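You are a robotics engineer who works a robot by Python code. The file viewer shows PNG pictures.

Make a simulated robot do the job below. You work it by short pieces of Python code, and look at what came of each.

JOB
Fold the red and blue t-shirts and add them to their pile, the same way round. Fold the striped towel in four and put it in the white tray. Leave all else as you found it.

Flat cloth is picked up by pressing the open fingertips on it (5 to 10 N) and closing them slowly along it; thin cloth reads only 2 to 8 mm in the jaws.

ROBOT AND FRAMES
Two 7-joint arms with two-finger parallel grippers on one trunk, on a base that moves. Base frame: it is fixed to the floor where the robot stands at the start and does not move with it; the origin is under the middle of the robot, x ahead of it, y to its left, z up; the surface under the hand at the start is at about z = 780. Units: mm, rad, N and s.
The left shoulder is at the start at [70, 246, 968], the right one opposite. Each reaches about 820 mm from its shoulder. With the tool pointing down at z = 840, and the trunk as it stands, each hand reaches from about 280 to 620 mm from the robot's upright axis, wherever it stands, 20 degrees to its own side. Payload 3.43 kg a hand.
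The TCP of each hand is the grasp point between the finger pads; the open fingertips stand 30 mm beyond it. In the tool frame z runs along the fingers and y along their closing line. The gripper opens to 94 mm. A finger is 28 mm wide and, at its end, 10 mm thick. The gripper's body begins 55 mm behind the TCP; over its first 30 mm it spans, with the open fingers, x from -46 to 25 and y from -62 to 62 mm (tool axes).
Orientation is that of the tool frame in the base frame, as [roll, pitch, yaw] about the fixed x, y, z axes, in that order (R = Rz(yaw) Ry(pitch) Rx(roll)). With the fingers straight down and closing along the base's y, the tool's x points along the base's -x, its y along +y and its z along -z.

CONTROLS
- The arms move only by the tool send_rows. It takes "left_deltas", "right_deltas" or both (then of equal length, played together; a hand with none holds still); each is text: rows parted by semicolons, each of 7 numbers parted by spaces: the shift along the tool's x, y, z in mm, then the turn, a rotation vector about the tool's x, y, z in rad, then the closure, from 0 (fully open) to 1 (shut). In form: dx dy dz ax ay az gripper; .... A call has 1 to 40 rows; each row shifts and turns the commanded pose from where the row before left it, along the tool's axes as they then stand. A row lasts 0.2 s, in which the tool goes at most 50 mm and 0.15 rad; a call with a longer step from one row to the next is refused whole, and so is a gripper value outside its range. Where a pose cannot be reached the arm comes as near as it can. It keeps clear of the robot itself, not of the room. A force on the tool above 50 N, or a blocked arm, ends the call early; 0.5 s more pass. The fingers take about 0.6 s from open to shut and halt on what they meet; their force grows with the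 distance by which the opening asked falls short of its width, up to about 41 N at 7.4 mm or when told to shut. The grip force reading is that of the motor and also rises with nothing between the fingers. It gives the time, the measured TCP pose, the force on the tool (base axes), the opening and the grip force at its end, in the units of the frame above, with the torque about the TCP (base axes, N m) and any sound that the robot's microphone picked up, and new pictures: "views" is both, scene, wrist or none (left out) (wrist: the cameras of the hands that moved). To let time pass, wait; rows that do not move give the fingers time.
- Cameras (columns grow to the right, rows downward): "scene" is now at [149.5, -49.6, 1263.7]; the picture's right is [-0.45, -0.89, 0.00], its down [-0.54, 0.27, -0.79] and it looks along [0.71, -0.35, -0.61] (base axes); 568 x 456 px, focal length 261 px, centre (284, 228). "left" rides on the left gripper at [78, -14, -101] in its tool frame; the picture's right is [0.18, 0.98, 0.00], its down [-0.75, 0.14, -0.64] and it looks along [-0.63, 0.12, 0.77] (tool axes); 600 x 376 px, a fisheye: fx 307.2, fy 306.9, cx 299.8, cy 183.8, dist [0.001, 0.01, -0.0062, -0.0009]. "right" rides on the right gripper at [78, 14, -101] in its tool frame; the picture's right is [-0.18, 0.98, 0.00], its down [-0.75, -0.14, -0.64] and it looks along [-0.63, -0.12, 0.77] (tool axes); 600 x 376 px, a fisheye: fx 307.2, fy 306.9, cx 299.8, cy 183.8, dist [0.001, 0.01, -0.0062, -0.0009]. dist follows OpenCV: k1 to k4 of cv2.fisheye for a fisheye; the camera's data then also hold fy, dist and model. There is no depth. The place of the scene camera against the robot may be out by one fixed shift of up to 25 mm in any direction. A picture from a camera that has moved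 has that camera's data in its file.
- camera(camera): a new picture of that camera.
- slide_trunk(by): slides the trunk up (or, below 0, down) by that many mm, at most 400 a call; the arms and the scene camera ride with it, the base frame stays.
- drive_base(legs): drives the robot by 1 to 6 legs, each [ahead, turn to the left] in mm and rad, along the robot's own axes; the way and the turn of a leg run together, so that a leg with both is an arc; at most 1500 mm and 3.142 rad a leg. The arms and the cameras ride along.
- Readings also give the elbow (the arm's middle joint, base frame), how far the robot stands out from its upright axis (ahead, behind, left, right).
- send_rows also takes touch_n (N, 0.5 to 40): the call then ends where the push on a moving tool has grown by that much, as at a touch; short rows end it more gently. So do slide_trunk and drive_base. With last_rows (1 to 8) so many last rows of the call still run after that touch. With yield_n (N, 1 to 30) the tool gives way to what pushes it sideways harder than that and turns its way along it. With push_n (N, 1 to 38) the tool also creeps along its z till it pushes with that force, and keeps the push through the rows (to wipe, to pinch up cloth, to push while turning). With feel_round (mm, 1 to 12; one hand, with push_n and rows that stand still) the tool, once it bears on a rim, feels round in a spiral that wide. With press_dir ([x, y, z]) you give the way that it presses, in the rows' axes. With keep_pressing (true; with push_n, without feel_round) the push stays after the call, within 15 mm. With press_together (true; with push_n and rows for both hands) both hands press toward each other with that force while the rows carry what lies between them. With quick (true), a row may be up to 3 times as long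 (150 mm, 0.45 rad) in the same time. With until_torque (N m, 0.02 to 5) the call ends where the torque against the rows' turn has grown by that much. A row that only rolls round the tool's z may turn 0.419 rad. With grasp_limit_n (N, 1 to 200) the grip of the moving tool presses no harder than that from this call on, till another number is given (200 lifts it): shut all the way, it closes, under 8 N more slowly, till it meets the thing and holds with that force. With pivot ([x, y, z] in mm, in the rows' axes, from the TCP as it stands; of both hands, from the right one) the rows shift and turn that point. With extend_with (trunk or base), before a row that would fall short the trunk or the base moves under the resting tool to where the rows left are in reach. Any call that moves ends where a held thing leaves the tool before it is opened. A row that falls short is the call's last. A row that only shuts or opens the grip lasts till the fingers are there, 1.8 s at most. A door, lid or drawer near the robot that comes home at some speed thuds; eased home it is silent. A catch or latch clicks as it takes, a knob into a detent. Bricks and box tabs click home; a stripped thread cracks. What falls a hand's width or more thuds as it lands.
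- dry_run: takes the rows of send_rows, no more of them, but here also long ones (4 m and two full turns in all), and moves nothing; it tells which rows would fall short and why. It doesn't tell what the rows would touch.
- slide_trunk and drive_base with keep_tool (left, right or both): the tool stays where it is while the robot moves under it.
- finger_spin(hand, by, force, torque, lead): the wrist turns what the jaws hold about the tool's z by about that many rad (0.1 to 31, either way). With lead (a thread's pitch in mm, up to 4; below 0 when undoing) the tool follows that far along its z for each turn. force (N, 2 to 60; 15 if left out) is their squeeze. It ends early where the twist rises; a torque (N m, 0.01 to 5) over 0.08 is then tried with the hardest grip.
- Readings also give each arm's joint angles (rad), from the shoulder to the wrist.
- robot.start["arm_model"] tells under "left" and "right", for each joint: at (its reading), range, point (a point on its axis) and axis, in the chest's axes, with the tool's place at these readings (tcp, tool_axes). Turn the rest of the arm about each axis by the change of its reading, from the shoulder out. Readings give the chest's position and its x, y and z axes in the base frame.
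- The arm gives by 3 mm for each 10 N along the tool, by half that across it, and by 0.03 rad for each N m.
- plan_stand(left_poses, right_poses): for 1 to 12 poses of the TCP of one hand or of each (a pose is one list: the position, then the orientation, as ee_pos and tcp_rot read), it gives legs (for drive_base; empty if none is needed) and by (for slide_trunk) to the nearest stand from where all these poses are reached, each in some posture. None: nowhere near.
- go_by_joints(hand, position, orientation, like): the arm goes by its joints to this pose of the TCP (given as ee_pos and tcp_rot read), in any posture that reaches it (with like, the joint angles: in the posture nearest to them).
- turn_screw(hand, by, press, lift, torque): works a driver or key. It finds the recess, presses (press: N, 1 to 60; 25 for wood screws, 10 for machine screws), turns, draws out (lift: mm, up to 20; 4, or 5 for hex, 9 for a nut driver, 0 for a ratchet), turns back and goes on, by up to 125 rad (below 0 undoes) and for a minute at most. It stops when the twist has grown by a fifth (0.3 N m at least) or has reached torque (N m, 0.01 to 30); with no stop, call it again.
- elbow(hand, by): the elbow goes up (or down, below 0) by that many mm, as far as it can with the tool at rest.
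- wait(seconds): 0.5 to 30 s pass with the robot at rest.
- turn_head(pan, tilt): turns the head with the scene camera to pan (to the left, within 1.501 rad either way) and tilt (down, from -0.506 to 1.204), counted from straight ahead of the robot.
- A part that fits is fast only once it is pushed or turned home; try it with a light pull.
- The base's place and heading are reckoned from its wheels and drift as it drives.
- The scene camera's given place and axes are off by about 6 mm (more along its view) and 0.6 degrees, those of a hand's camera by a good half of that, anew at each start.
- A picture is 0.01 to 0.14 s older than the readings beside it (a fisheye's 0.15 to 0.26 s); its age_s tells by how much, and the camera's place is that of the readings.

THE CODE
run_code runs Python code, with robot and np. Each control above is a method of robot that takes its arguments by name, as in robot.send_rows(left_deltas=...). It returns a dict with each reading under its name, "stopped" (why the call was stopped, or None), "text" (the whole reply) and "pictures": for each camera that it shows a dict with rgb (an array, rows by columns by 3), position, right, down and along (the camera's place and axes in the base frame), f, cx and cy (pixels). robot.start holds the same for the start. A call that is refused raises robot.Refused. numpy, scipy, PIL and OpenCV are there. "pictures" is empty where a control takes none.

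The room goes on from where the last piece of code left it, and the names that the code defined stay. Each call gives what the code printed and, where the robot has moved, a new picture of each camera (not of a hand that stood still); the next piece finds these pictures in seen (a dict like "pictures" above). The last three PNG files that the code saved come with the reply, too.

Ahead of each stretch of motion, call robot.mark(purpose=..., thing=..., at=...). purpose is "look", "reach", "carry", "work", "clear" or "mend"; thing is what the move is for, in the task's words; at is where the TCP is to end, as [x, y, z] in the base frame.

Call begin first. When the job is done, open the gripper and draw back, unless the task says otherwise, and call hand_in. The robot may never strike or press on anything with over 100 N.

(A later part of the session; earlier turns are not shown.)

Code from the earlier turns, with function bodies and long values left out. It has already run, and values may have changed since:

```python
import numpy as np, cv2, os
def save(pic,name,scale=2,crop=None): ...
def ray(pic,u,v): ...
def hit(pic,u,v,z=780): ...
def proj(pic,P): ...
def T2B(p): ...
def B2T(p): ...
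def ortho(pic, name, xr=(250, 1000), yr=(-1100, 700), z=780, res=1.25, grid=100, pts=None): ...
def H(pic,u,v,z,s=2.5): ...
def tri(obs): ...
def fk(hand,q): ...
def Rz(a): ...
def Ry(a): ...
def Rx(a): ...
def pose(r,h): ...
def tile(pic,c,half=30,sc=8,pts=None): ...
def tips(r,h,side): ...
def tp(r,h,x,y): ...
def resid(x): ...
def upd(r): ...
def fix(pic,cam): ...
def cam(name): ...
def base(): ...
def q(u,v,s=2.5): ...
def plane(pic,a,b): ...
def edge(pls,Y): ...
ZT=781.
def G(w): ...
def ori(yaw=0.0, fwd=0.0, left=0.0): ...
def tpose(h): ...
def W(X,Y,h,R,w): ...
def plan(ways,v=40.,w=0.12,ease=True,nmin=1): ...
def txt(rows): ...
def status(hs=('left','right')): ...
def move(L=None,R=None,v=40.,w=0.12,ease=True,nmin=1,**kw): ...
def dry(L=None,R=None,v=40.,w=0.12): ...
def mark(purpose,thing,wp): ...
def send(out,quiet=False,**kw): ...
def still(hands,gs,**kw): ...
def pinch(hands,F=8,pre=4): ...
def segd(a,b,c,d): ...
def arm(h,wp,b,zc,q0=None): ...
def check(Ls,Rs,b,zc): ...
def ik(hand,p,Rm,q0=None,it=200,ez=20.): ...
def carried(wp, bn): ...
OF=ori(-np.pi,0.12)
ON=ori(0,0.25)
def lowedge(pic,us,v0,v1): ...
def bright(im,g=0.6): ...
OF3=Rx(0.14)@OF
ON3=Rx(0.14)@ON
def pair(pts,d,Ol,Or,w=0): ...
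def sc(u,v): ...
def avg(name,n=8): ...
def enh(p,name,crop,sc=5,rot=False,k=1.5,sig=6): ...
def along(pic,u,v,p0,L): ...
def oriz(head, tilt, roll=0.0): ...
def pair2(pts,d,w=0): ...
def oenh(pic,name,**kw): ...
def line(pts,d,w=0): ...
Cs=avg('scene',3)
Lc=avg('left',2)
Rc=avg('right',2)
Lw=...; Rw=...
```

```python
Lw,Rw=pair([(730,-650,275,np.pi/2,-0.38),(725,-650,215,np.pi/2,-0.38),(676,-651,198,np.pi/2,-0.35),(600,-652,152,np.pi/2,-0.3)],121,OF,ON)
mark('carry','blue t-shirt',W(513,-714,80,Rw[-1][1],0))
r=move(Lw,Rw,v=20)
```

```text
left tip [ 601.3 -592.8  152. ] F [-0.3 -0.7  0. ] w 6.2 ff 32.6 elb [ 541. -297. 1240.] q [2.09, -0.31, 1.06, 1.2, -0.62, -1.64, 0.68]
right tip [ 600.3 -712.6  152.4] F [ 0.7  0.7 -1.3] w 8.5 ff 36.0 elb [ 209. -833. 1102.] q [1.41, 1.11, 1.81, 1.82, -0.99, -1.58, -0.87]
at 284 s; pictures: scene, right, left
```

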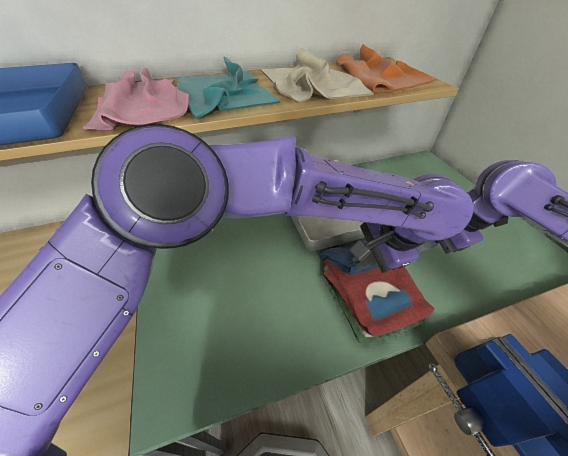

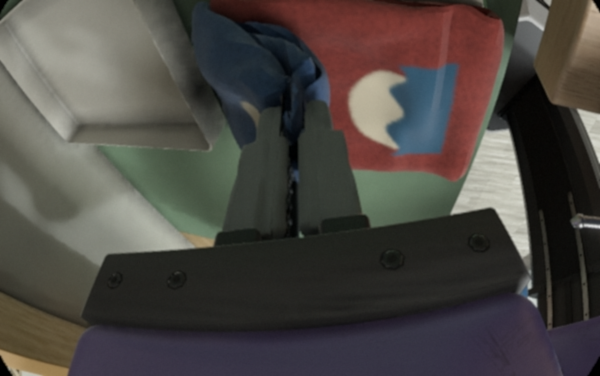

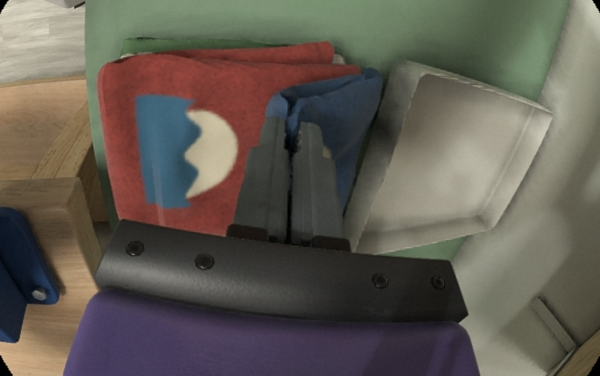

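```python
Lw,Rw=pair([(552,-653,112,np.pi/2,-0.3),(513,-654,83,np.pi/2,-0.3)],121,OF,ON)
dry(Lw,Rw,v=18)
r=move(Lw,Rw,v=18)
Lc=avg('left',2); Rc=avg('right',2)
oenh(Lc,'o1.png',xr=(430,800),yr=(-800,-500),res=.5,z=ZT+72,grid=50);
oenh(Rc,'o2.png',xr=(430,800),yr=(-800,-500),res=.5,z=ZT+72,grid=50);
```

```text
9 every row is in reach
left tip [ 512.8 -593.5   83. ] F [-0.2 -0.3  0.1] w 6.2 ff 33.0 elb [ 543. -319. 1188.] q [1.88, -0.38, 1.18, 1.3, -0.84, -1.7, 0.99]
right tip [ 513.4 -713.6   83.2] F [ 1.   0.6 -0.2] w 8.5 ff 36.0 elb [ 123. -832. 1101.] q [1.26, 1.4, 1.75, 2.1, -1.13, -1.34, -1.0]
at 286 s; pictures: scene, right, left, o1.png, o2.png
```

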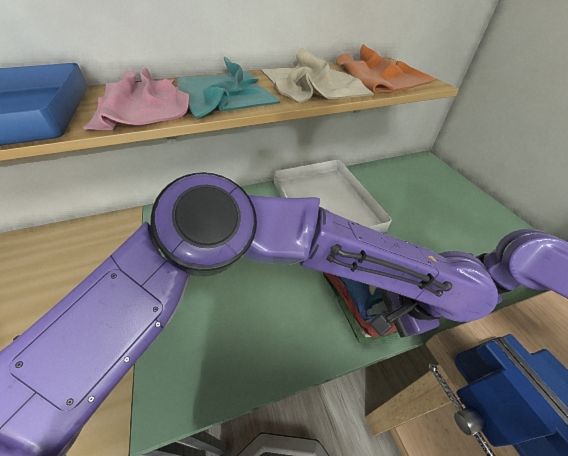

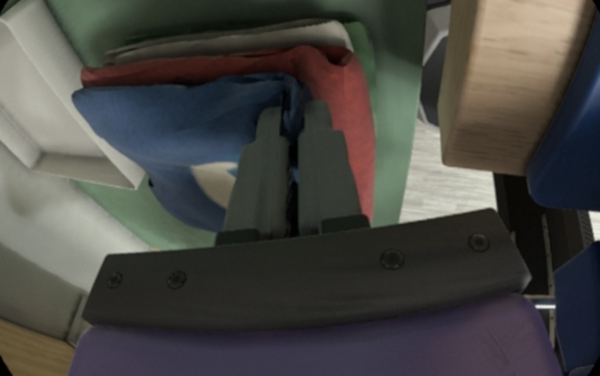

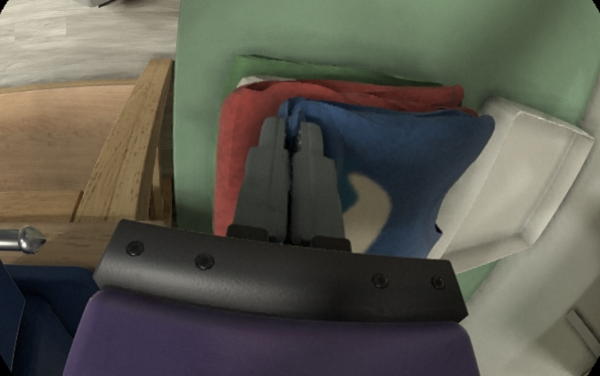

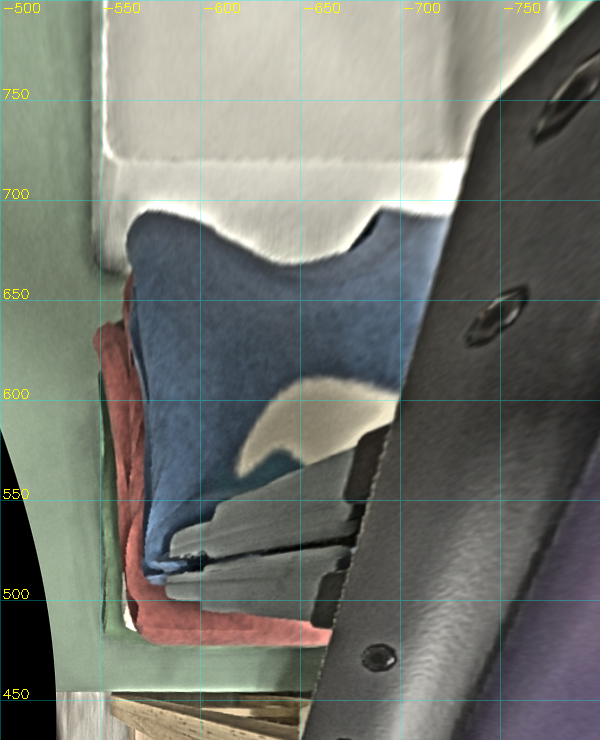

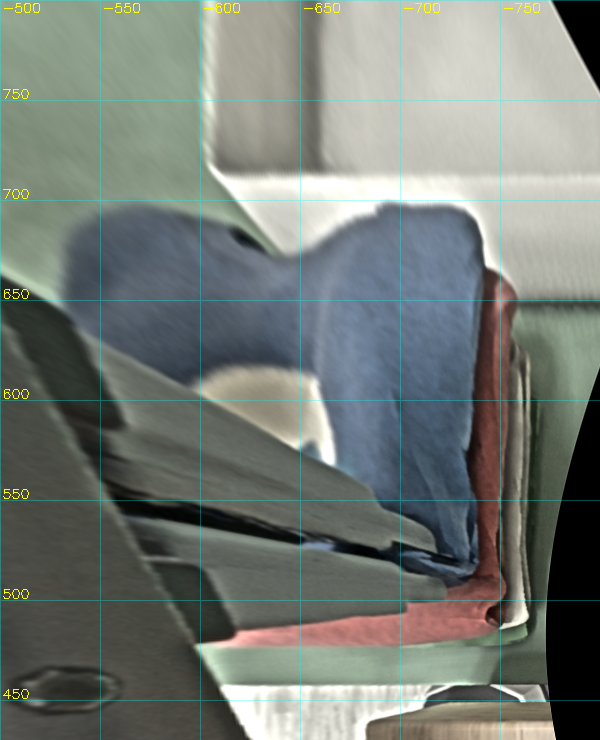

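```python
La,Ra=pair([(506,-654,79,np.pi/2,-0.3)],121,OF,ON)
move(La,Ra,v=8,ease=False,quiet=True)
Lw,Rw=pair([(500,-654,85,np.pi/2,-0.29),(486,-654,102,np.pi/2,-0.2),(490,-640,170,np.pi/2,-0.05)],121,OF,ON,w=24)
mark('clear','blue t-shirt',Rw[-1])
move(Lw[:1],Rw[:1],v=10,ease=False,nmin=2,quiet=True)
Lw=Lw[1:]+[W(640,-260,200,ori(-np.pi/2+0.2),45)]; Rw=Rw[1:]+[W(490,-715,270,ori(np.pi/2-0.5),45)]
dry(Lw,Rw,v=32)
r=move(Lw,Rw,v=32)
Cs=avg('scene',5); enh(Cs,'s.png',(290,200,460,370),6,k=0.7); oenh(Cs,'o0.png',xr=(450,850),yr=(-900,-500),res=.5,z=ZT+80,grid=50);
Lc=avg('left',3); Rc=avg('right',3); enh(Rc,'t.png',(130,0,400,240),4,k=0.7)
```

```text
17 every row is in reach
left tip [ 640.3 -259.3  199.1] F [-0.2 -0.1 -0.2] w 44.2 ff 0.0 elb [ 594.   74. 1191.] q [2.1, 1.11, 1.28, 2.24, -0.66, -1.91, 0.76]
right tip [ 490.1 -714.5  270.2] F [-0.6  0.3 -0.7] w 43.5 ff 0.1 elb [ 193. -831. 1168.] q [1.88, 1.14, 1.66, 1.98, -0.4, -2.37, 0.28]
at 292 s; pictures: scene, right, left, s.png, o0.png, t.png
```

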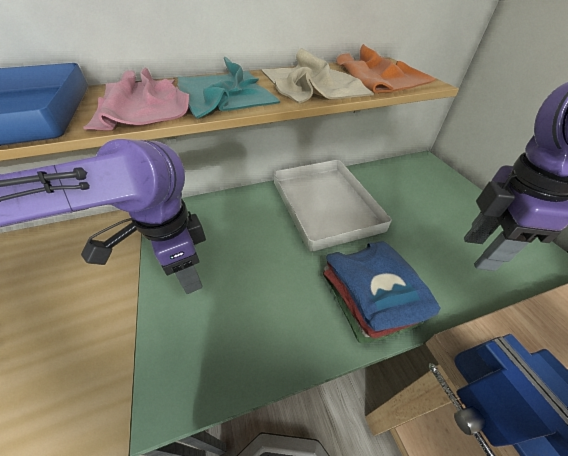

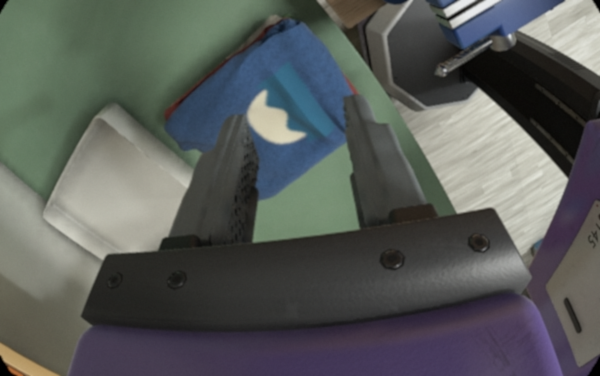

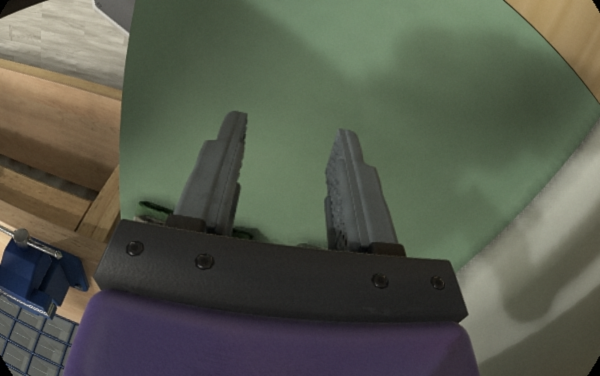

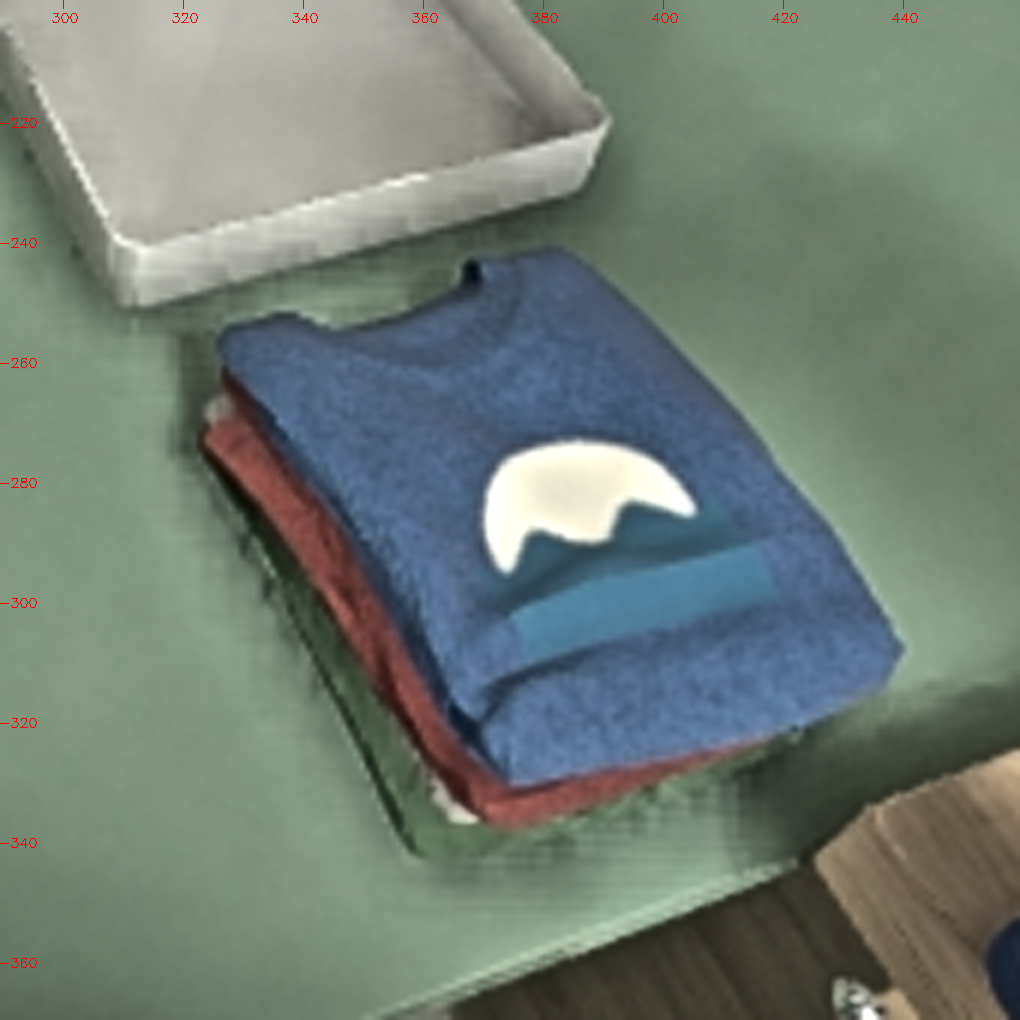

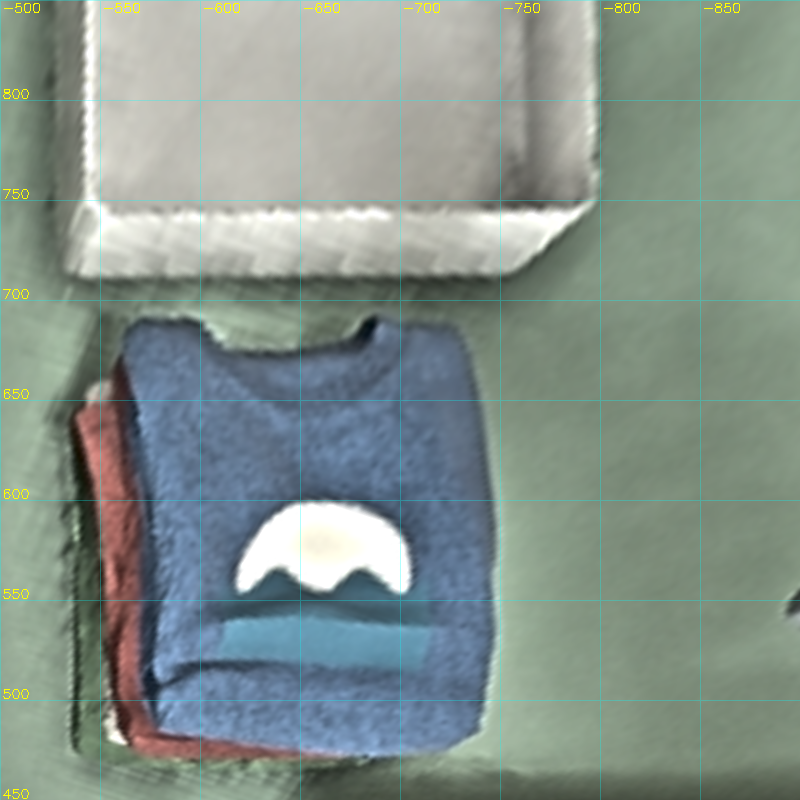

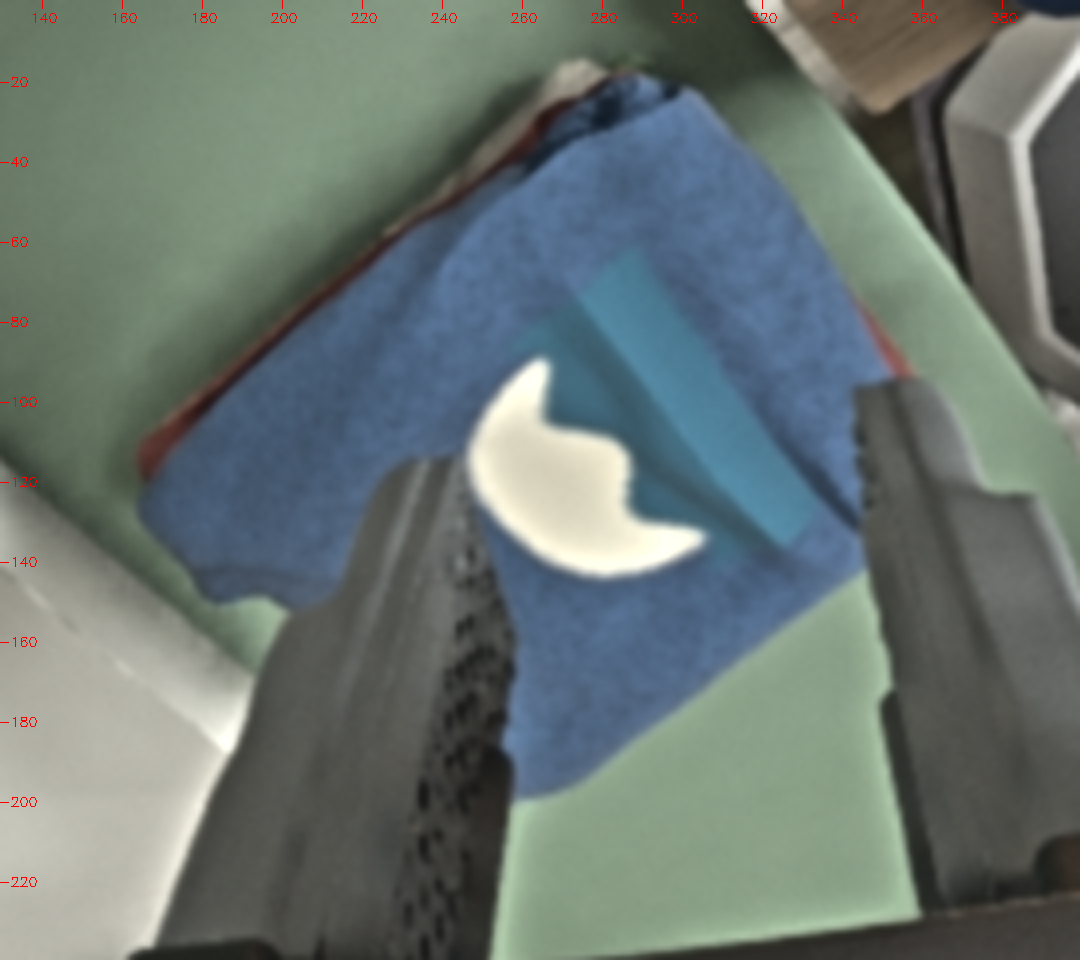

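```python
b=base()
mark('reach','striped towel',W(760,215,40,ori(0.5,0.6),40))
r=upd(robot.drive_base(legs=[[0,float(0.9-b[2])]])); print(r['stopped'],base().round(3).tolist()); status()
Cs=avg('scene',5); oenh(Cs,'o0.png',xr=(420,900),yr=(-130,520),res=.5,z=ZT+5,grid=50);
```

```text
None [203.835, -289.55, 0.874]
left tip [292.2 136.4 198.7] F [-0.1 -0.2 -0.3] w 44.2 ff 0.0 elb [ -40.  184. 1191.] q [2.1, 1.11, 1.27, 2.24, -0.66, -1.91, 0.76]
right tip [ 689.6 -132.8  269.9] F [-0.6 -0.2  0.2] w 43.5 ff 0.2 elb [ 720. -450. 1168.] q [1.88, 1.14, 1.66, 1.98, -0.4, -2.37, 0.27]
at 296 s; pictures: scene, right, left, o0.png
```

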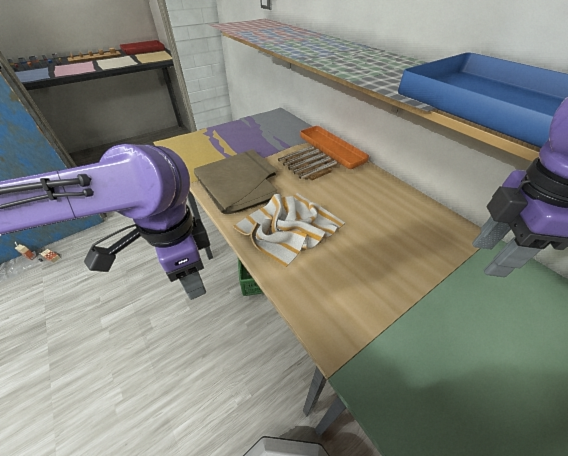

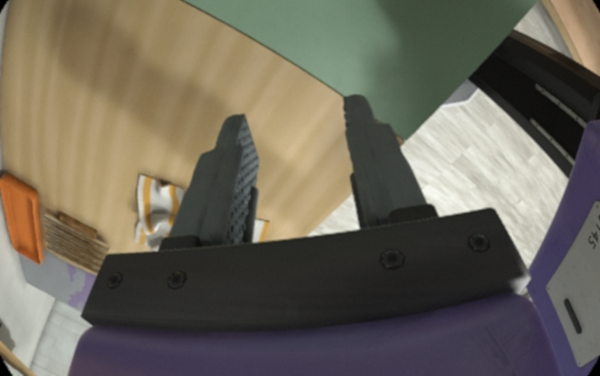

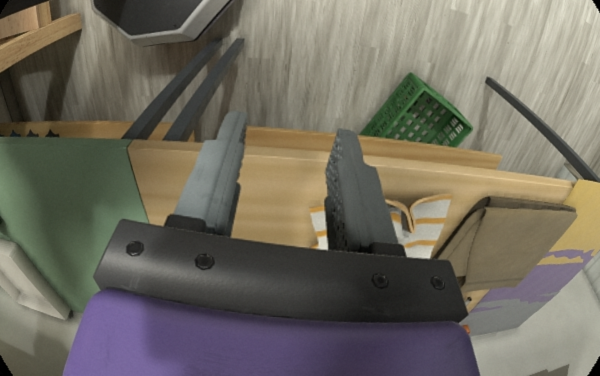

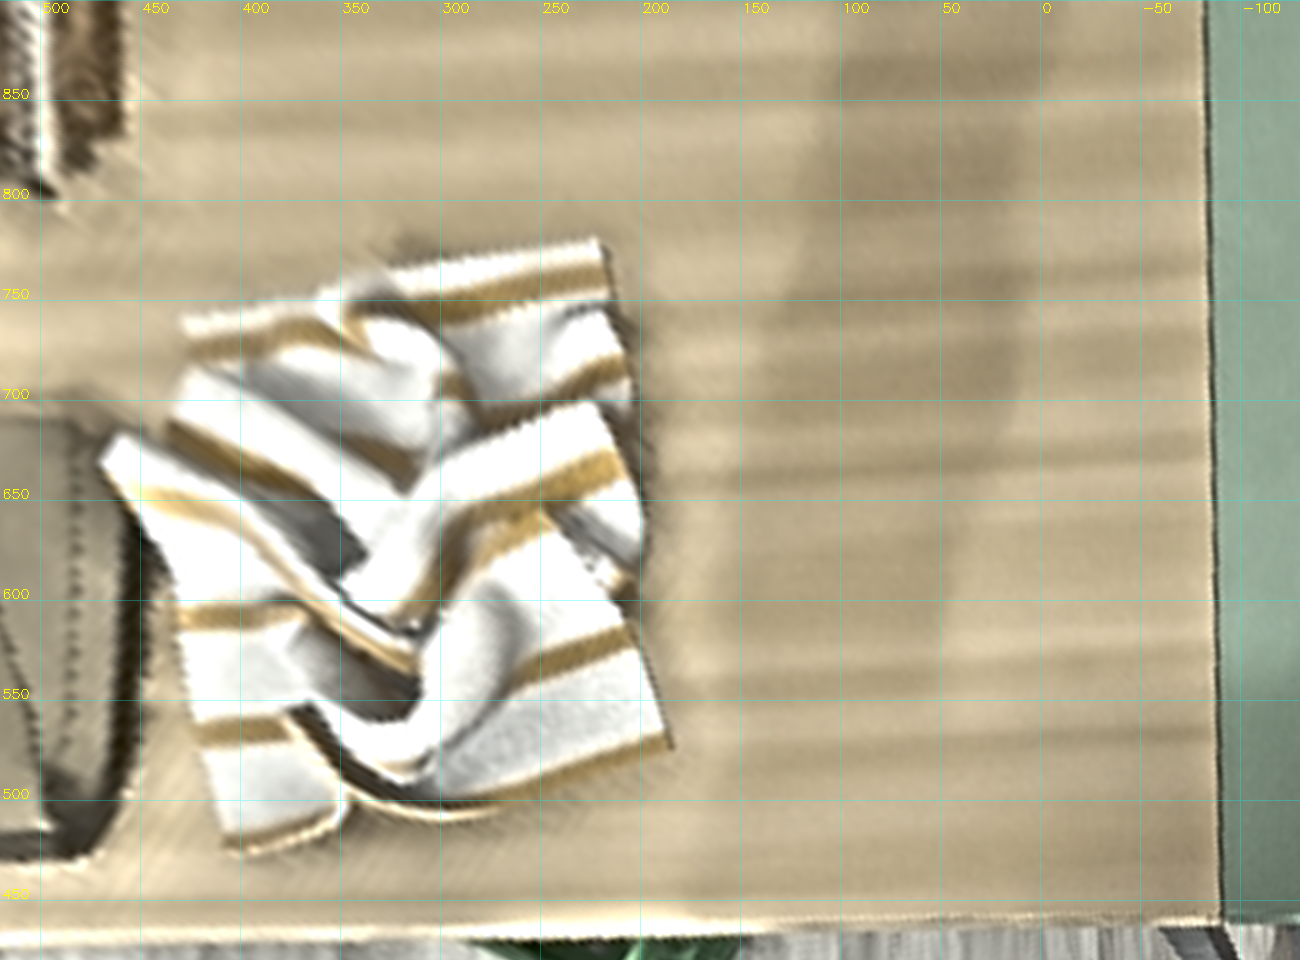

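```python
OTL=ori(0.3,0); OTR=Rz(0.5)@ori(np.pi,0.55)
b=base()
for hd in (b[2],1.0,1.06):
    check([W(534,210,3,OTL,36)],[W(761,240,8,OTR,36)],(b[0],b[1],hd),1118)
```

```text
err 0 13 gap 29 (2, 2) vise 238 j4 1.08 0.07 j7 0.59 -1.94 elb [ 231.  157. 1138.] [ 543. -127. 1073.]
err 0 0 gap 25 (2, 2) vise 267 j4 0.8 0.72 j7 0.36 -1.81 elb [ 246.  101. 1138.] [ 556.  -94. 1133.]
err 0 0 gap 25 (2, 2) vise 281 j4 0.62 0.88 j7 0.24 -1.51 elb [ 255.   67. 1126.] [ 611. -106. 1138.]
at 296 s; pictures: none, as the robot has not moved
```

```python
OTL=Rz(0.3)@ori(0,0.18)
r=upd(robot.drive_base(legs=[[0,float(1.03-b[2])]])); print(base().round(3).tolist())
Cs=avg('scene',4); oenh(Cs,'o0.png',xr=(420,900),yr=(100,520),res=.5,z=ZT+4,grid=50);
Lw=[W(440,200,130,Rz(0.2)@ori(0,0.1),40),W(528,210,55,OTL,38)]; Rw=[W(730,90,170,Rz(0.5)@ori(2.6,0.35),40),W(755,236,75,OTR,38)]
dry(Lw,Rw,v=36); check(Lw,Rw,base(),1118)
```

```text
[202.797, -290.387, 1.037]
14 every row is in reach
err 0 0 gap 176 (3, 3) vise 275 j4 1.52 1.67 j7 0.78 -0.65 elb [  83.  180. 1138.] [ 729. -275. 1138.]
err 0 0 gap 57 (2, 2) vise 275 j4 1.14 0.98 j7 0.62 -1.43 elb [ 170.  148. 1138.] [ 646. -141. 1138.]
at 297 s; pictures: scene, right, left, o0.png
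```

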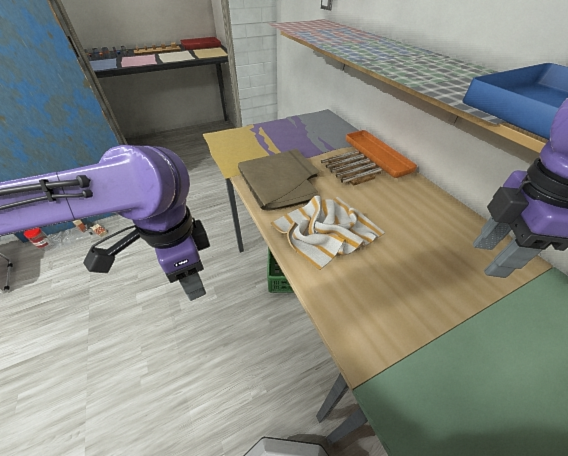

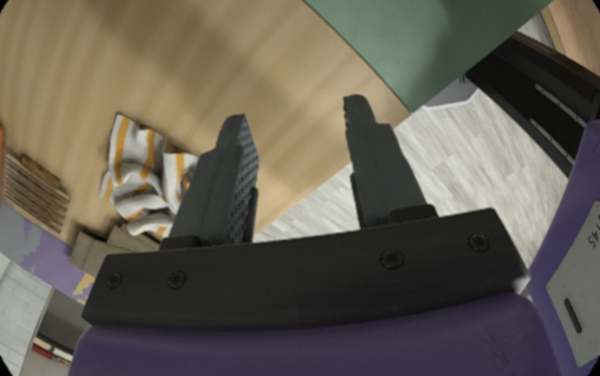

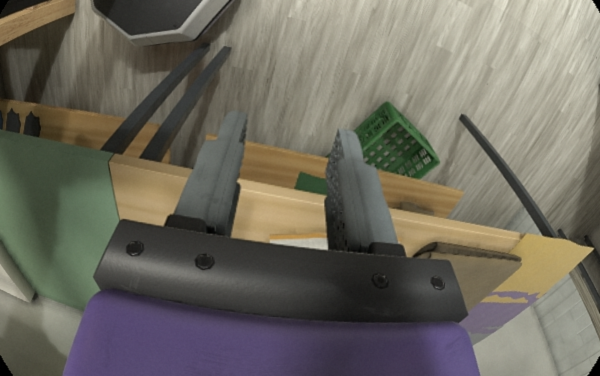

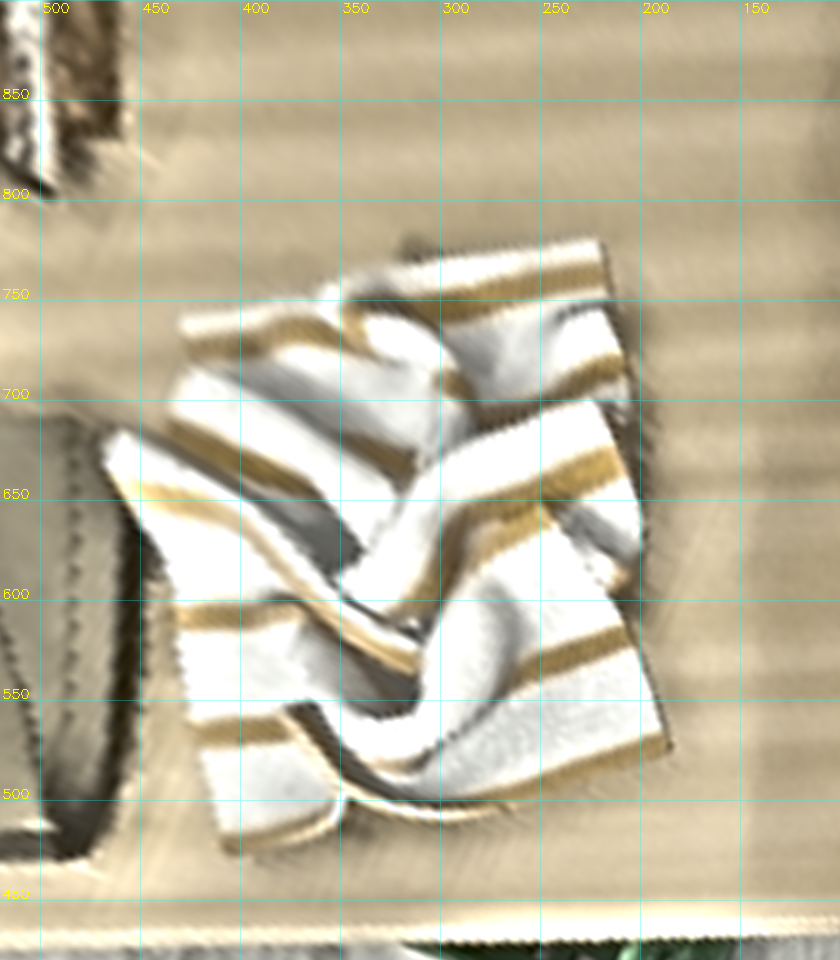

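```python
mark('reach','striped towel',Rw[-1])
r=move(Lw,Rw,v=36)
Lc=avg('left',2); Rc=avg('right',2)
ortho(Lc,'o1.png',xr=(470,720),yr=(100,350),res=.35,z=ZT+4,grid=25,pts=[(534,210)]);
ortho(Rc,'o2.png',xr=(620,870),yr=(120,370),res=.35,z=ZT+4,grid=25,pts=[(761,240)]);
```

```text
left tip [528.4 210.1  54.6] F [ 0.2 -0.4  0.1] w 38.2 ff 0.2 elb [ 166.  151. 1122.] q [1.6, 0.14, 1.31, 1.14, -1.09, -1.39, 0.65]
right tip [755.7 235.4  74.4] F [-0.1 -0.6 -0.3] w 37.5 ff 0.0 elb [ 653. -153. 1063.] q [1.35, 0.34, 1.74, 0.97, -1.85, -1.58, -1.45]
at 301 s; pictures: scene, right, left, o1.png, o2.png
```

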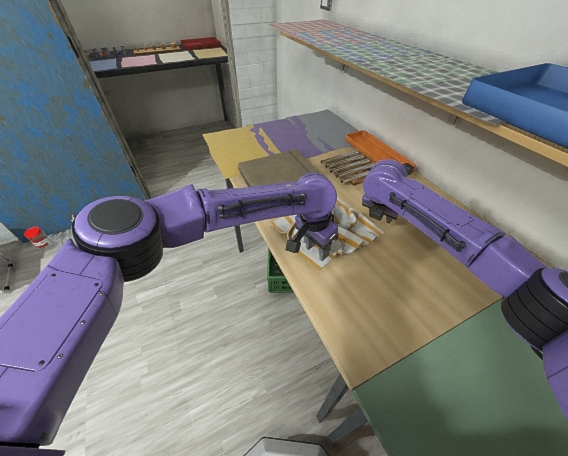

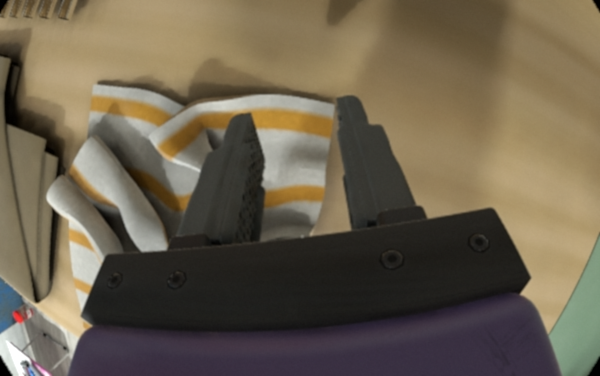

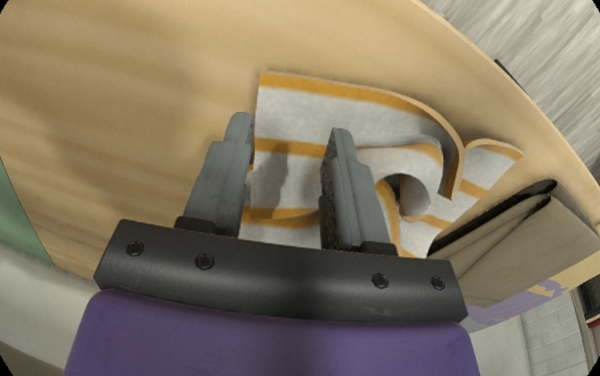

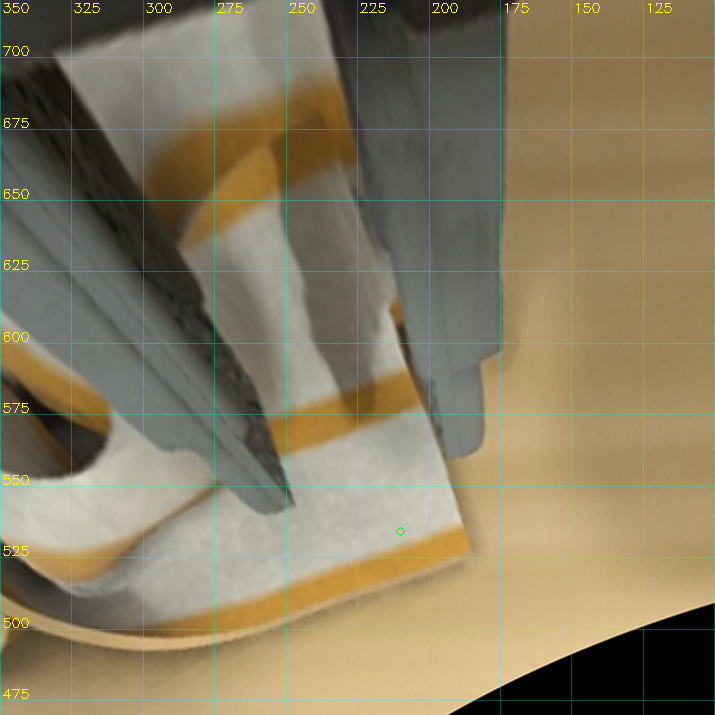

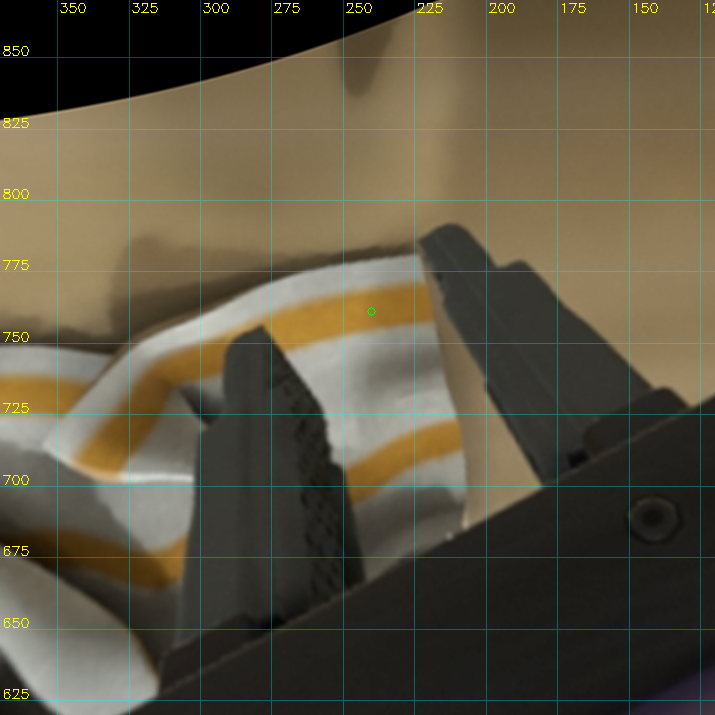

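```python
Lw=[W(534,211,12,OTL,38)]; Rw=[W(764,241,16,OTR,38)]
mark('reach','striped towel',Rw[-1])
move(Lw,Rw,v=20,ease=False)
r=pinch(['left','right'],pre=6,F=8)
Lc=cam('left');Rc=cam('right')
save(np.hstack([Lc['rgb'][20:240,160:420],Rc['rgb'][20:240,180:440]]),'t.png',2.8)
```

```text
left tip [533.8 210.4  12.5] F [ 0.2 -0.1  0.1] w 38.2 ff 0.0 elb [ 177.  143. 1100.] q [1.53, 0.09, 1.27, 1.06, -1.13, -1.31, 0.6]
right tip [764.3 241.   17.2] F [-0.2 -0.5 -0.3] w 37.5 ff 0.1 elb [ 637. -146. 1043.] q [1.28, 0.28, 1.7, 0.82, -1.93, -1.39, -1.53]
left tip [535.3 211.    4.9] F [-0.4  1.5  8.2] w 6.2 ff 5.8 elb [ 182.  140. 1096.] q [1.52, 0.07, 1.25, 1.02, -1.14, -1.29, 0.59]
right tip [769.4 245.6   8.7] F [-1.   0.7  9.5] w 3.0 ff 40.7 elb [ 627. -138. 1042.] q [1.28, 0.24, 1.68, 0.72, -1.93, -1.32, -1.58]
at 311 s; pictures: scene, right, left, t.png
```

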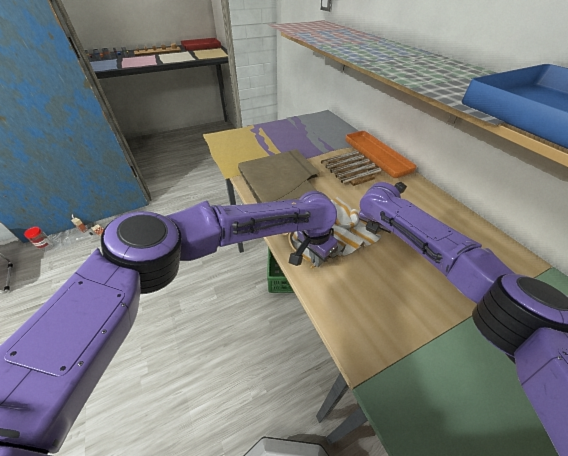

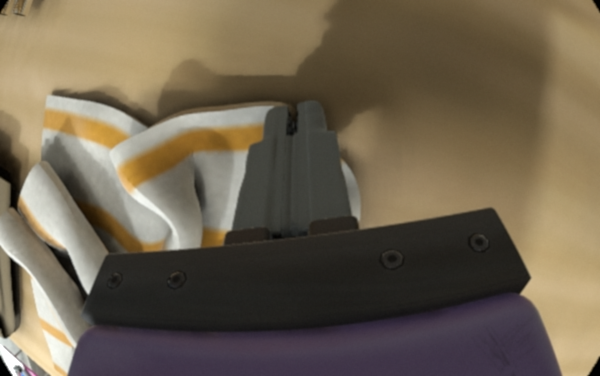

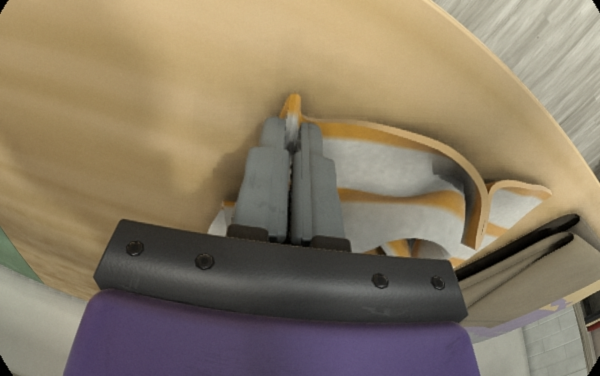

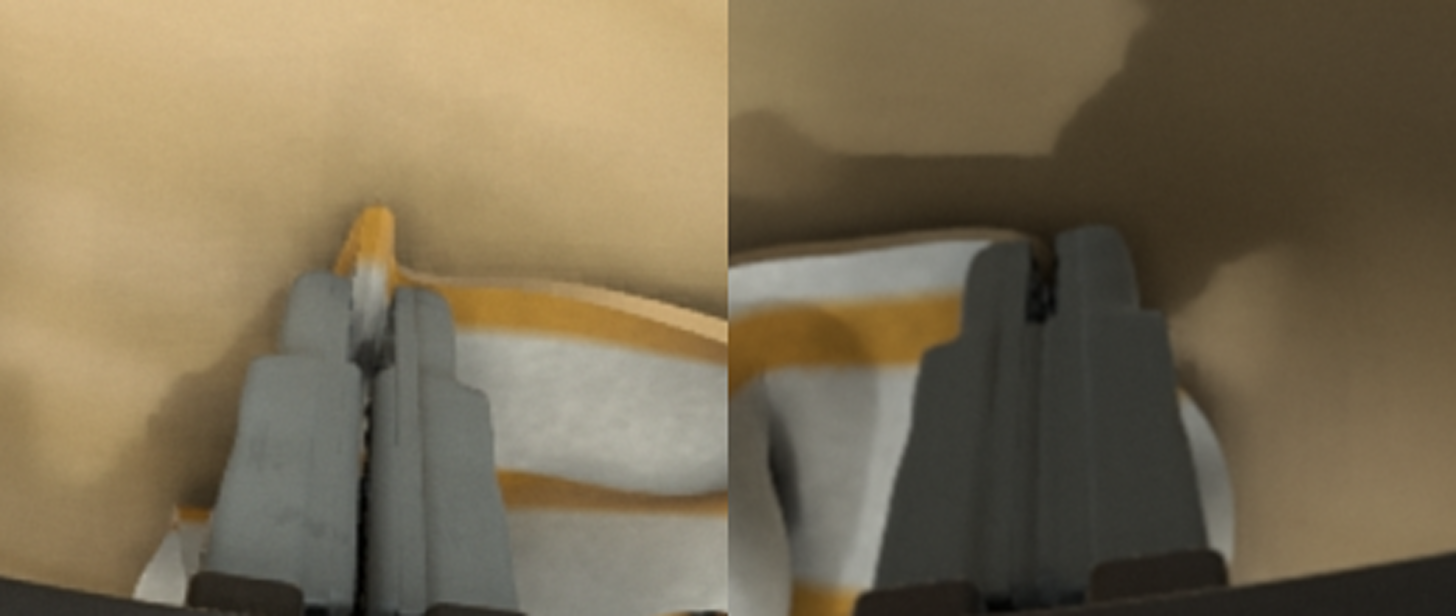

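```python
def tow(pts,w=0):
    Ls=[];Rs=[]
    for X,Y,h,a,d,tl,tr,fw in pts:   # a: heading from left hand to right hand; tl,tr: lean along it; fw: lean across it
        e=Rz(a)@[d/2,0,0]
        Ls.append(W(X-e[0],Y-e[1],h,Rz(a)@Rx(fw)@ori(0,tl),w)); Rs.append(W(X+e[0],Y+e[1],h,Rz(a)@Rx(fw)@ori(np.pi,tr),w))
    return Ls,Rs
Lw,Rw=tow([(630,175,120,0.05,260,0.18,0.45,0.05),(540,120,285,-0.25,290,0.18,0.35,0.25),(427,88,385,-0.534,305,0.18,0.25,0.45)])
dry(Lw,Rw,v=32); check(Lw,Rw,base(),1118)
```

```text
18 every row is in reach
err 0 0 gap 93 (2, 2) vise 275 j4 1.45 1.09 j7 0.65 -0.91 elb [ 126.  168. 1138.] [ 671. -167. 1138.]
err 0 0 gap 144 (2, 2) vise 275 j4 1.87 1.7 j7 0.79 0.1 elb [  50.  184. 1138.] [ 714. -233. 1138.]
err 0 0 gap 181 (2, 2) vise 275 j4 2.07 1.97 j7 0.65 0.99 elb [ -25.  181. 1138.] [ 696. -252. 1234.]
at 311 s; pictures: scene
```

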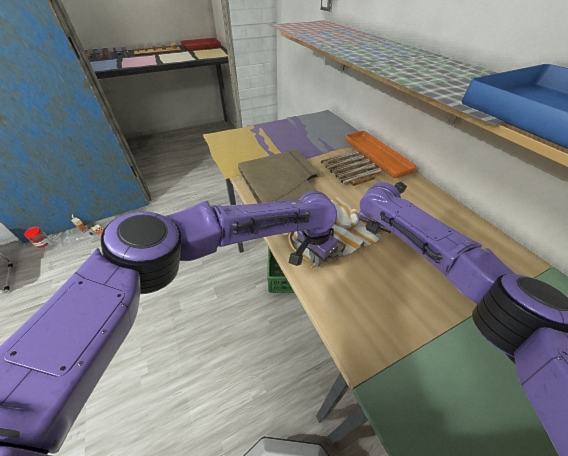

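```python
mark('work','striped towel',Rw[-1])
r=move(Lw,Rw,v=32)
Cs=avg('scene',2); save(Cs,'s.png',2.2)
```

```text
left tip [296.4 169.8 379.9] F [ 1.2 -0.6 -0.2] w 3.9 ff 41.2 elb [ -96.  133. 1230.] q [2.22, 1.0, 1.62, 2.07, -0.67, -1.89, 0.13]
right tip [560.1  15.4 382. ] F [ 0.5 -0.5 -0.7] w 2.8 ff 40.6 elb [ 684. -277. 1276.] q [2.27, 0.68, 1.57, 1.95, -0.48, -2.41, 0.61]
at 315 s; pictures: scene, right, left, s.png
```

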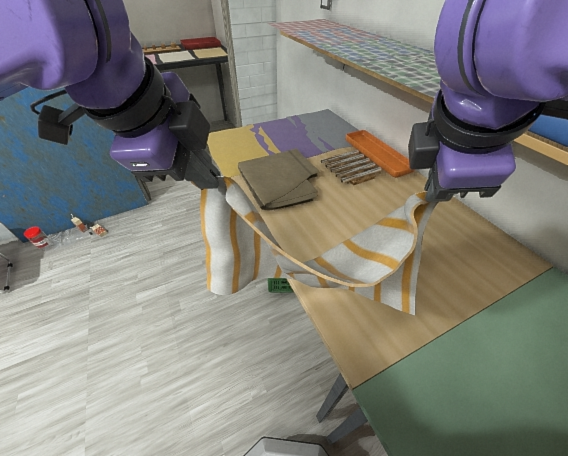

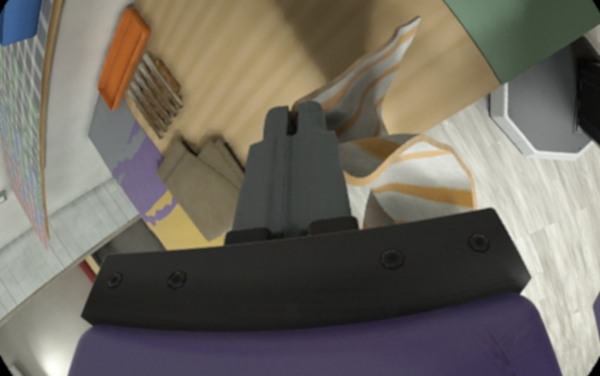

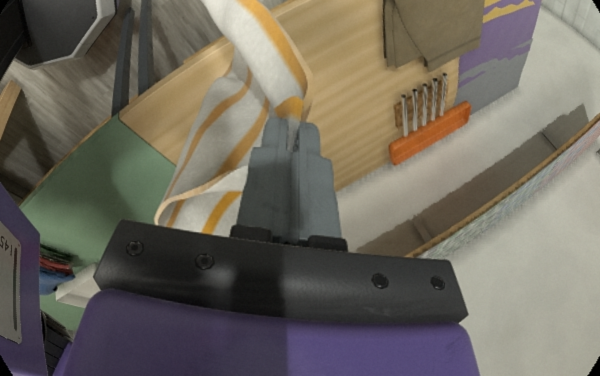

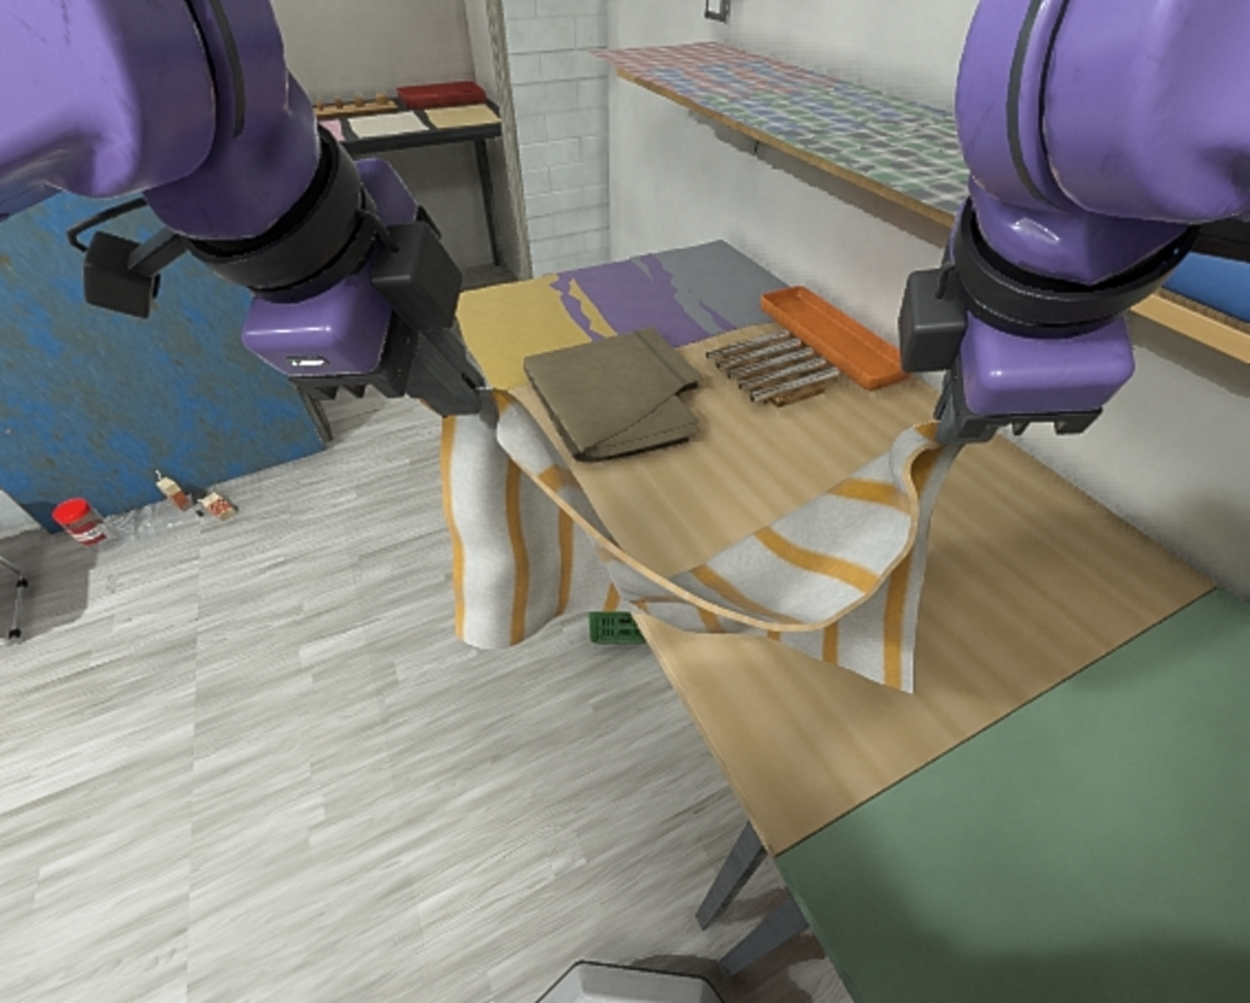

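```python
Rc=cam('right'); print('corner',tri([(Cs,415,314),(Rc,420,17)]))
b=base()
mark('work','striped towel',W(640,-470,380,ori(np.pi/2),0))
r=upd(robot.drive_base(legs=[[0,float(0.0-b[2])]])); print(r['stopped'],base().round(3).tolist()); status()
Lw,Rw=tow([(615,-280,375,-np.pi/2,365,0.18,0.25,0.4)])
dry(Lw,Rw,v=15)
r=move(Lw,Rw,v=15)
Cs=avg('scene',2); save(Cs,'s.png',2.2)
```

```text
corner (array([591.1, -47.3, 899.9]), [0.057262417755747544, 0.057262417755858025])
None [201.748, -292.119, 0.01]
left tip [ 646.8 -130.7  379.4] F [ 0.2 -1.3 -0.1] w 3.9 ff 40.8 elb [ 412.  184. 1230.] q [2.23, 1.0, 1.62, 2.07, -0.67, -1.89, 0.13]
right tip [ 651.2 -436.2  382.5] F [-0.5 -0.1 -1. ] w 2.8 ff 41.2 elb [ 465. -694. 1278.] q [2.28, 0.68, 1.56, 1.95, -0.48, -2.41, 0.62]
6 every row is in reach
left tip [614.5 -97.2 375.2] F [ 0.1 -0.6 -0.2] w 3.7 ff 41.1 elb [ 380.  208. 1216.] q [2.28, 1.14, 1.61, 2.15, -0.56, -1.96, 0.12]
right tip [ 615.3 -463.   374.9] F [-0.2  0.1 -0.5] w 2.8 ff 41.1 elb [ 438. -722. 1276.] q [2.36, 0.8, 1.52, 2.09, -0.38, -2.41, 0.63]
at 323 s; pictures: scene, right, left, s.png
```

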